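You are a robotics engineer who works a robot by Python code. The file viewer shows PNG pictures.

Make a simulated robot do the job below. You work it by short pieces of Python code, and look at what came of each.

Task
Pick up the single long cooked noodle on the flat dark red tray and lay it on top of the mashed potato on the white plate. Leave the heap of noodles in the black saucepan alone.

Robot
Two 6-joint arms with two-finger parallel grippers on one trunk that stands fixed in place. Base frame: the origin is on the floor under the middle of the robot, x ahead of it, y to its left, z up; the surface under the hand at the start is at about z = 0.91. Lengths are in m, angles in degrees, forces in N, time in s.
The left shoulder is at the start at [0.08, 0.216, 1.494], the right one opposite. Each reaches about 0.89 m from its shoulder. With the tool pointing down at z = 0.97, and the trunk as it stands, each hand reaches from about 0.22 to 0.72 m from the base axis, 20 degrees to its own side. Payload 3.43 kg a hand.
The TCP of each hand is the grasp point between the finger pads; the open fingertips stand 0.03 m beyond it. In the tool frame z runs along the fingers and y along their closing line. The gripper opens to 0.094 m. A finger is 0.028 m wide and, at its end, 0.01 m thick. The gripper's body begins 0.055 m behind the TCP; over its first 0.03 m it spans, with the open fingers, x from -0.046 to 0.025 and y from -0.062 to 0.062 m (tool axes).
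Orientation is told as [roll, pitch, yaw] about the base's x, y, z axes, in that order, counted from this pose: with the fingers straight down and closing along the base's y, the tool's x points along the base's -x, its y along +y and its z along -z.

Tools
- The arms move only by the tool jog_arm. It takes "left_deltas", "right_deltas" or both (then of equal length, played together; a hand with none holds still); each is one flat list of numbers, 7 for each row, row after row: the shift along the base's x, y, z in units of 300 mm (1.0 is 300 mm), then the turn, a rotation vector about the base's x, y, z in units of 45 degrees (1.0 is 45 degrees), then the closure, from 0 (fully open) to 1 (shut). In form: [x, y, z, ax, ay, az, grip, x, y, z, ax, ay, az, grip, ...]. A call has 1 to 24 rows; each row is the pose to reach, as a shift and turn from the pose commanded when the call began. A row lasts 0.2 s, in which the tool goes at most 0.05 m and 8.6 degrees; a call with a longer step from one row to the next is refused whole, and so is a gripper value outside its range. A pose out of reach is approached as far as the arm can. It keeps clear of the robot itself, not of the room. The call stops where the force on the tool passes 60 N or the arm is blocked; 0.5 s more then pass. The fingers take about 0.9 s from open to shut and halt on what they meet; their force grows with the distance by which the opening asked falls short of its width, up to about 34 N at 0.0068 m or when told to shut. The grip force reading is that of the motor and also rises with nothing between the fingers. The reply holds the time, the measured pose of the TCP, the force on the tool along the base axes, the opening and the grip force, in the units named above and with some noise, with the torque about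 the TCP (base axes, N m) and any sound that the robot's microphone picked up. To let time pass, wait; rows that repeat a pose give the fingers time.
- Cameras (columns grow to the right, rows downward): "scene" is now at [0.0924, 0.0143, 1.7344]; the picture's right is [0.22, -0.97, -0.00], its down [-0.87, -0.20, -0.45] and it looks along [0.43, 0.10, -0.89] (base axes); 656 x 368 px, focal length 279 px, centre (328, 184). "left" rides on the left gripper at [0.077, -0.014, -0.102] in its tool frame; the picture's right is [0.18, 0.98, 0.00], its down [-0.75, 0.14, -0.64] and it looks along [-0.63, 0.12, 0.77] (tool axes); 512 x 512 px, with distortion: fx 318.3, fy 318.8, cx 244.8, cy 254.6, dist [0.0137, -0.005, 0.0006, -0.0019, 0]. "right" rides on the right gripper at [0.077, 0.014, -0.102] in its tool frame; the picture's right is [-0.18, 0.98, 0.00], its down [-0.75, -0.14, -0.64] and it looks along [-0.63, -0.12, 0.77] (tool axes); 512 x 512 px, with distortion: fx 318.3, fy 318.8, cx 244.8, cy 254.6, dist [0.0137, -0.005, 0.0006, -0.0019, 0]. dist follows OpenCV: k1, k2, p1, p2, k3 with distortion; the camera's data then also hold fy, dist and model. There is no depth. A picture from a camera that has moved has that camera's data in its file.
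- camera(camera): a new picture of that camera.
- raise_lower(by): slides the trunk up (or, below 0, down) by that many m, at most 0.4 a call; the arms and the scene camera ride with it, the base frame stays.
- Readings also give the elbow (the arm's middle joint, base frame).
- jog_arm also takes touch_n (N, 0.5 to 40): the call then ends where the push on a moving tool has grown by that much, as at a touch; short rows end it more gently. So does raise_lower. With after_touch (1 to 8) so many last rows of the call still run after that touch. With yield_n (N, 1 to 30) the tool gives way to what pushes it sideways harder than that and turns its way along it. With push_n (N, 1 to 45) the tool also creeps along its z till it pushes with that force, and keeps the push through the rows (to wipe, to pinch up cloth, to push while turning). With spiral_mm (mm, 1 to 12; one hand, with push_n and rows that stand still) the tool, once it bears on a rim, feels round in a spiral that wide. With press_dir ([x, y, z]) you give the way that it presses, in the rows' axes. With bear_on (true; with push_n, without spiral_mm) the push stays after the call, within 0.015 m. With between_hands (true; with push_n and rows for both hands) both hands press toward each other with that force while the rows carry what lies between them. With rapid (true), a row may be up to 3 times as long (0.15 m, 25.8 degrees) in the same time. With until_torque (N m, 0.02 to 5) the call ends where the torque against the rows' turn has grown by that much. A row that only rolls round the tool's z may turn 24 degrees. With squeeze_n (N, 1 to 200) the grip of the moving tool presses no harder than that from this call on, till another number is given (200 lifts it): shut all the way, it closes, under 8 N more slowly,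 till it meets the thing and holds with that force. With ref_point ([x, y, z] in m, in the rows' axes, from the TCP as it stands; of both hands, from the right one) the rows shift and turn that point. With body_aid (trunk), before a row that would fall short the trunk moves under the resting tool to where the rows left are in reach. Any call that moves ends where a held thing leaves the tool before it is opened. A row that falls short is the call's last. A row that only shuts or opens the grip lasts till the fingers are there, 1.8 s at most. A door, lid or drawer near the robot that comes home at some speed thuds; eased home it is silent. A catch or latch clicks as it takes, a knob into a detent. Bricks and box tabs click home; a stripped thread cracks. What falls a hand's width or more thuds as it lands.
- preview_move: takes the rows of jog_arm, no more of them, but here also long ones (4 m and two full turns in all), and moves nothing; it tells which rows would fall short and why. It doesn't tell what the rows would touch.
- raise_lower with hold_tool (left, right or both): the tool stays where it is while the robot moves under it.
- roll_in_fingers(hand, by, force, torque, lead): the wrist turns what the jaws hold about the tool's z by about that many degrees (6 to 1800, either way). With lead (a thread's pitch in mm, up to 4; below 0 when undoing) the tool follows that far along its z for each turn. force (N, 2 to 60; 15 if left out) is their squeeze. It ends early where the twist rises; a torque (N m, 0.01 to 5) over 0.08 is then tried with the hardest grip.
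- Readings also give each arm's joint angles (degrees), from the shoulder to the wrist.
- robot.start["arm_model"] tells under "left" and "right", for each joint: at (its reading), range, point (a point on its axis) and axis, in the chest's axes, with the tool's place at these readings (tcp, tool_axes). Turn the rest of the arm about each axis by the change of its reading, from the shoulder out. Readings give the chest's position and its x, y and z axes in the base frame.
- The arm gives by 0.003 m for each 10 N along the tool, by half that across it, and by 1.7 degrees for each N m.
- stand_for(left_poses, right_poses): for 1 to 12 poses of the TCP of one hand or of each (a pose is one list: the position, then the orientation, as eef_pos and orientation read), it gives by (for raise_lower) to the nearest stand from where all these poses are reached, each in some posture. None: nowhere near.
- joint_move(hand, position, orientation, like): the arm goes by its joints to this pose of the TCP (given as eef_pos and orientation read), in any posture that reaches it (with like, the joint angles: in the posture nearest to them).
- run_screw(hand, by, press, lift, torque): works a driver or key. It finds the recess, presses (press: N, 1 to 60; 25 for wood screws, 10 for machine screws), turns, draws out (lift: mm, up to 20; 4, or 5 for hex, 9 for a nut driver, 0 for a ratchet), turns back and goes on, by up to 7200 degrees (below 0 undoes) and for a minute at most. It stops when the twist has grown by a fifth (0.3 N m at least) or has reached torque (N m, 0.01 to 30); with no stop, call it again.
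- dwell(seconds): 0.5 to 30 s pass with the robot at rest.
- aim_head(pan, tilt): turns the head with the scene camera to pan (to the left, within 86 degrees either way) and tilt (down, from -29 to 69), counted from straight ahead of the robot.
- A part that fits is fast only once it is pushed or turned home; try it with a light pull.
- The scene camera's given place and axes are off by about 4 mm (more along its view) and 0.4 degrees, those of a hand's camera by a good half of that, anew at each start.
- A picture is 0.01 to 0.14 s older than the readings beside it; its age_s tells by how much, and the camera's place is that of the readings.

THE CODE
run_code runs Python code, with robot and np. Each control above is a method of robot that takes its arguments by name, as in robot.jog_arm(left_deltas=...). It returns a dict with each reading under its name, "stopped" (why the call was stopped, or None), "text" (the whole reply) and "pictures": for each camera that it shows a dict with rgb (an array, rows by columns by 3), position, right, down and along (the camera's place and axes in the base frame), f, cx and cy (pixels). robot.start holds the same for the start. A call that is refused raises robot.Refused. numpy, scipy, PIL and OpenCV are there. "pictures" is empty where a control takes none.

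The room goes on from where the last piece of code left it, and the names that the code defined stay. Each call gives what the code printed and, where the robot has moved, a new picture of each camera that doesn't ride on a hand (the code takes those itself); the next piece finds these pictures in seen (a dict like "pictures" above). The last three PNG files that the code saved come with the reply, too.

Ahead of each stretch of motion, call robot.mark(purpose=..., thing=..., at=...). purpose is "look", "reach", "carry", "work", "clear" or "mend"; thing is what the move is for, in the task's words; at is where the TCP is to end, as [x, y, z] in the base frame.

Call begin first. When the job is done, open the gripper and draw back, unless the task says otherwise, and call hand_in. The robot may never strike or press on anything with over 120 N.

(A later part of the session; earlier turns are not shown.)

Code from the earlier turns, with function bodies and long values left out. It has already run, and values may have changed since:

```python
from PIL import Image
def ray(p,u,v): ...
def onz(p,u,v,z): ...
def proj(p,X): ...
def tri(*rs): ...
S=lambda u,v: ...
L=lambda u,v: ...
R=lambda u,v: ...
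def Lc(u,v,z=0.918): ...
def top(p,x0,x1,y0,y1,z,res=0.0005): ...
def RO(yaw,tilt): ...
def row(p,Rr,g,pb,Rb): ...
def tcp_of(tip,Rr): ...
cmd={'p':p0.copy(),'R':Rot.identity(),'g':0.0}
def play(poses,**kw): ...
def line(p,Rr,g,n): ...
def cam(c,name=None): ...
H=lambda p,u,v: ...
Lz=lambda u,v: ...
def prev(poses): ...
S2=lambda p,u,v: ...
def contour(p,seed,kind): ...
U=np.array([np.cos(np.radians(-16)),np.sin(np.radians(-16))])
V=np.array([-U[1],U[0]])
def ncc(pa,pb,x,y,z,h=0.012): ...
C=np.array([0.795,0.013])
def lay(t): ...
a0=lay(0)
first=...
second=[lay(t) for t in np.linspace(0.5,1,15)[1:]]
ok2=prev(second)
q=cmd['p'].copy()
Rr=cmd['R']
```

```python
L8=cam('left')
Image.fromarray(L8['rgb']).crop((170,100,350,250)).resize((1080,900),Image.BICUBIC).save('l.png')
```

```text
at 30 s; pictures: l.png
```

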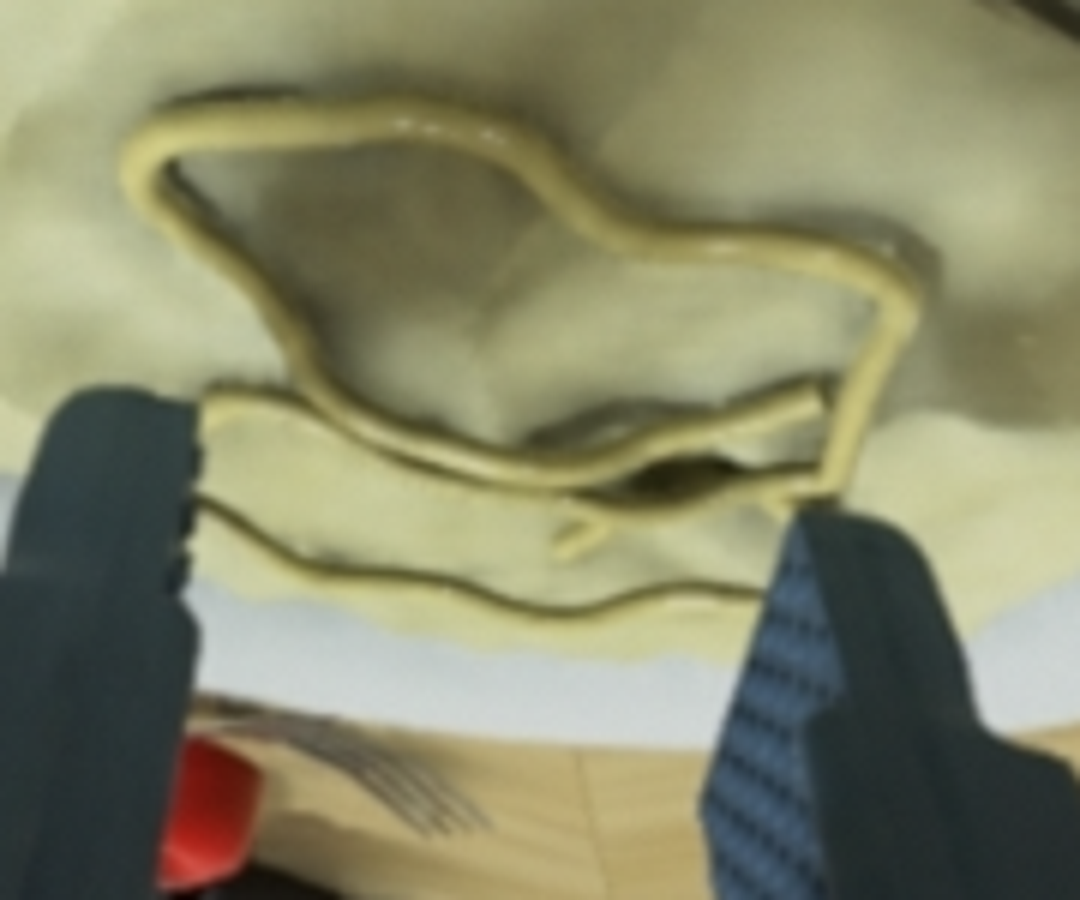

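```python
tgt=[0.70,0.10,1.13]
poses=line(tgt,RO(-16,15),0.0,8)
if prev(poses):
    robot.mark(purpose='clear',thing='the noodle on the mashed potato',at=tgt)
    r=play(poses)
    L9=cam('left','l.png'); R9=cam('right','r.png'); S9=cam('scene')
    a=np.hstack([top(p,0.68,0.9,-0.09,0.13,0.938,0.0004) for p in (L9,S9)]).astype(float); a=np.clip((a-100)*1.7,0,255).astype(np.uint8)
    Image.fromarray(a).save('t.png')
```

```text
every row is in reach
None {'clock': 32.3, 'left_eef_pos': [0.702, 0.0991, 1.1317], 'left_orientation': [-0.1, -15.0, -16.0], 'left_wrist_force': [0.7, -0.2, -0.1], 'left_ft_torque': [0.02, 0.02, -0.01], 'left_grip_width': 0.0939, 'left_grasp_force': 0.0, 'left_joint angles': [-10.1, 41.6, 0.0, 69.7, 1.6, -96.4, -5.5], 'left_elbow': [0.3461, 0.1689, 1.249], "left joints allow a turn about the tool's z of": [160.0, -170.0], 'chest position': [0.0019, 0.0013, 1.4943]}
at 32 s; pictures: scene, l.png, r.png, t.png
```

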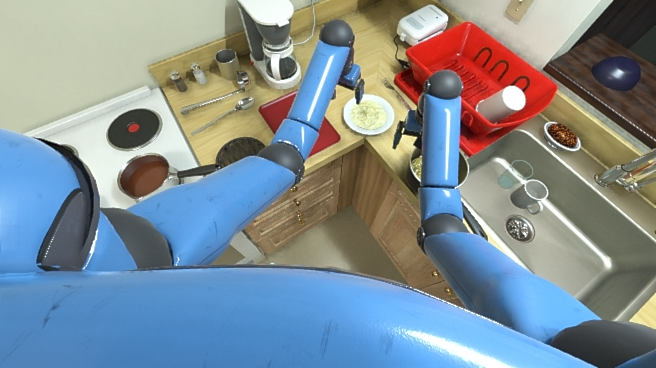

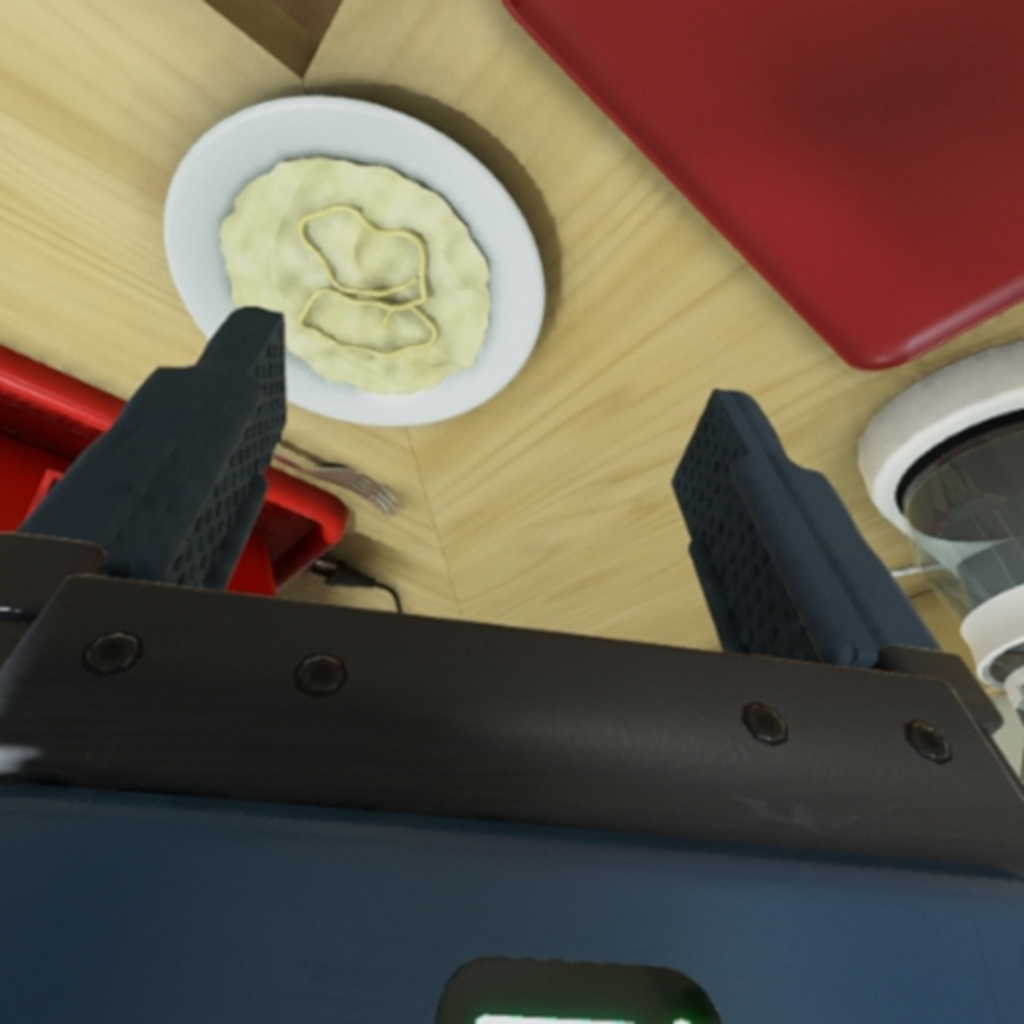

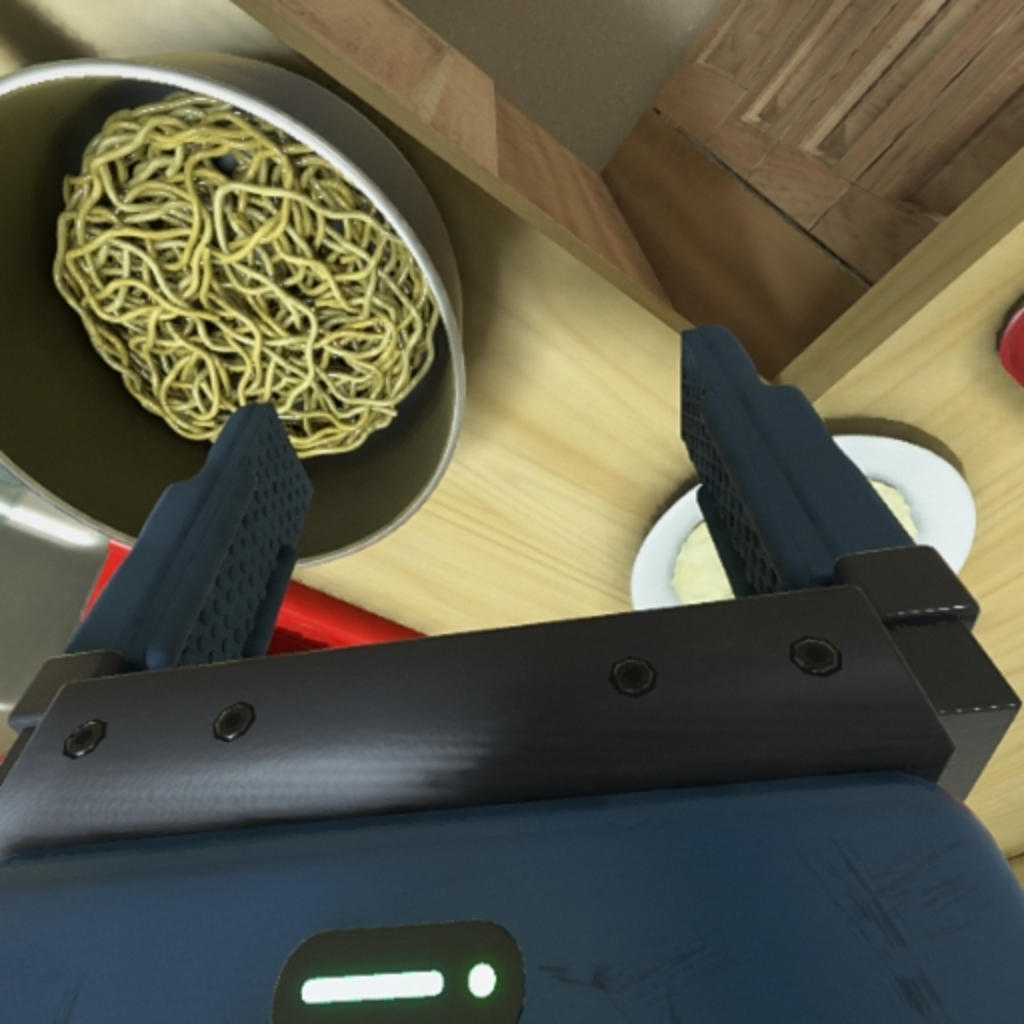

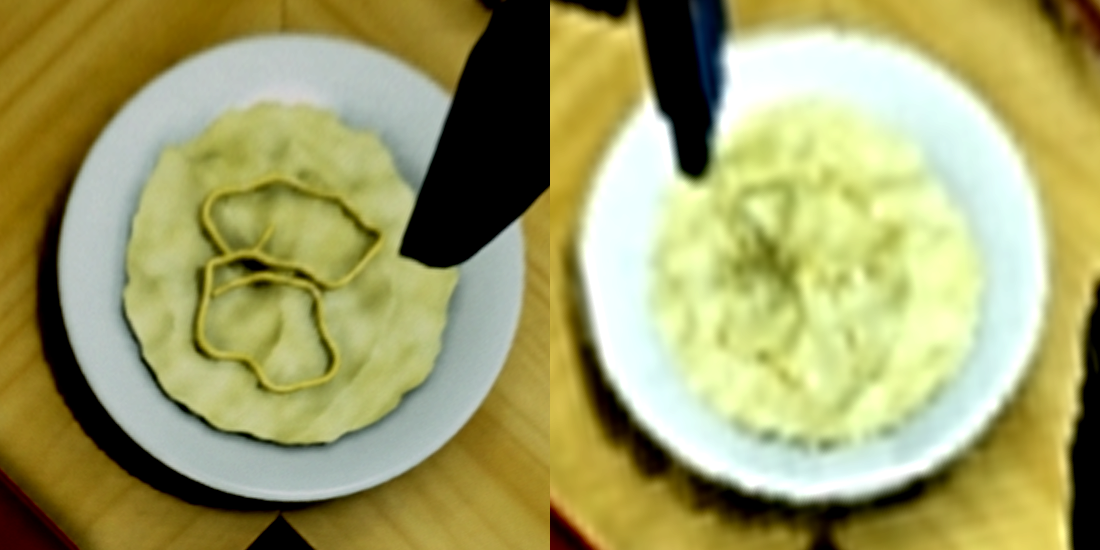

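Request:
hand_in()

```text
Handed in.
```

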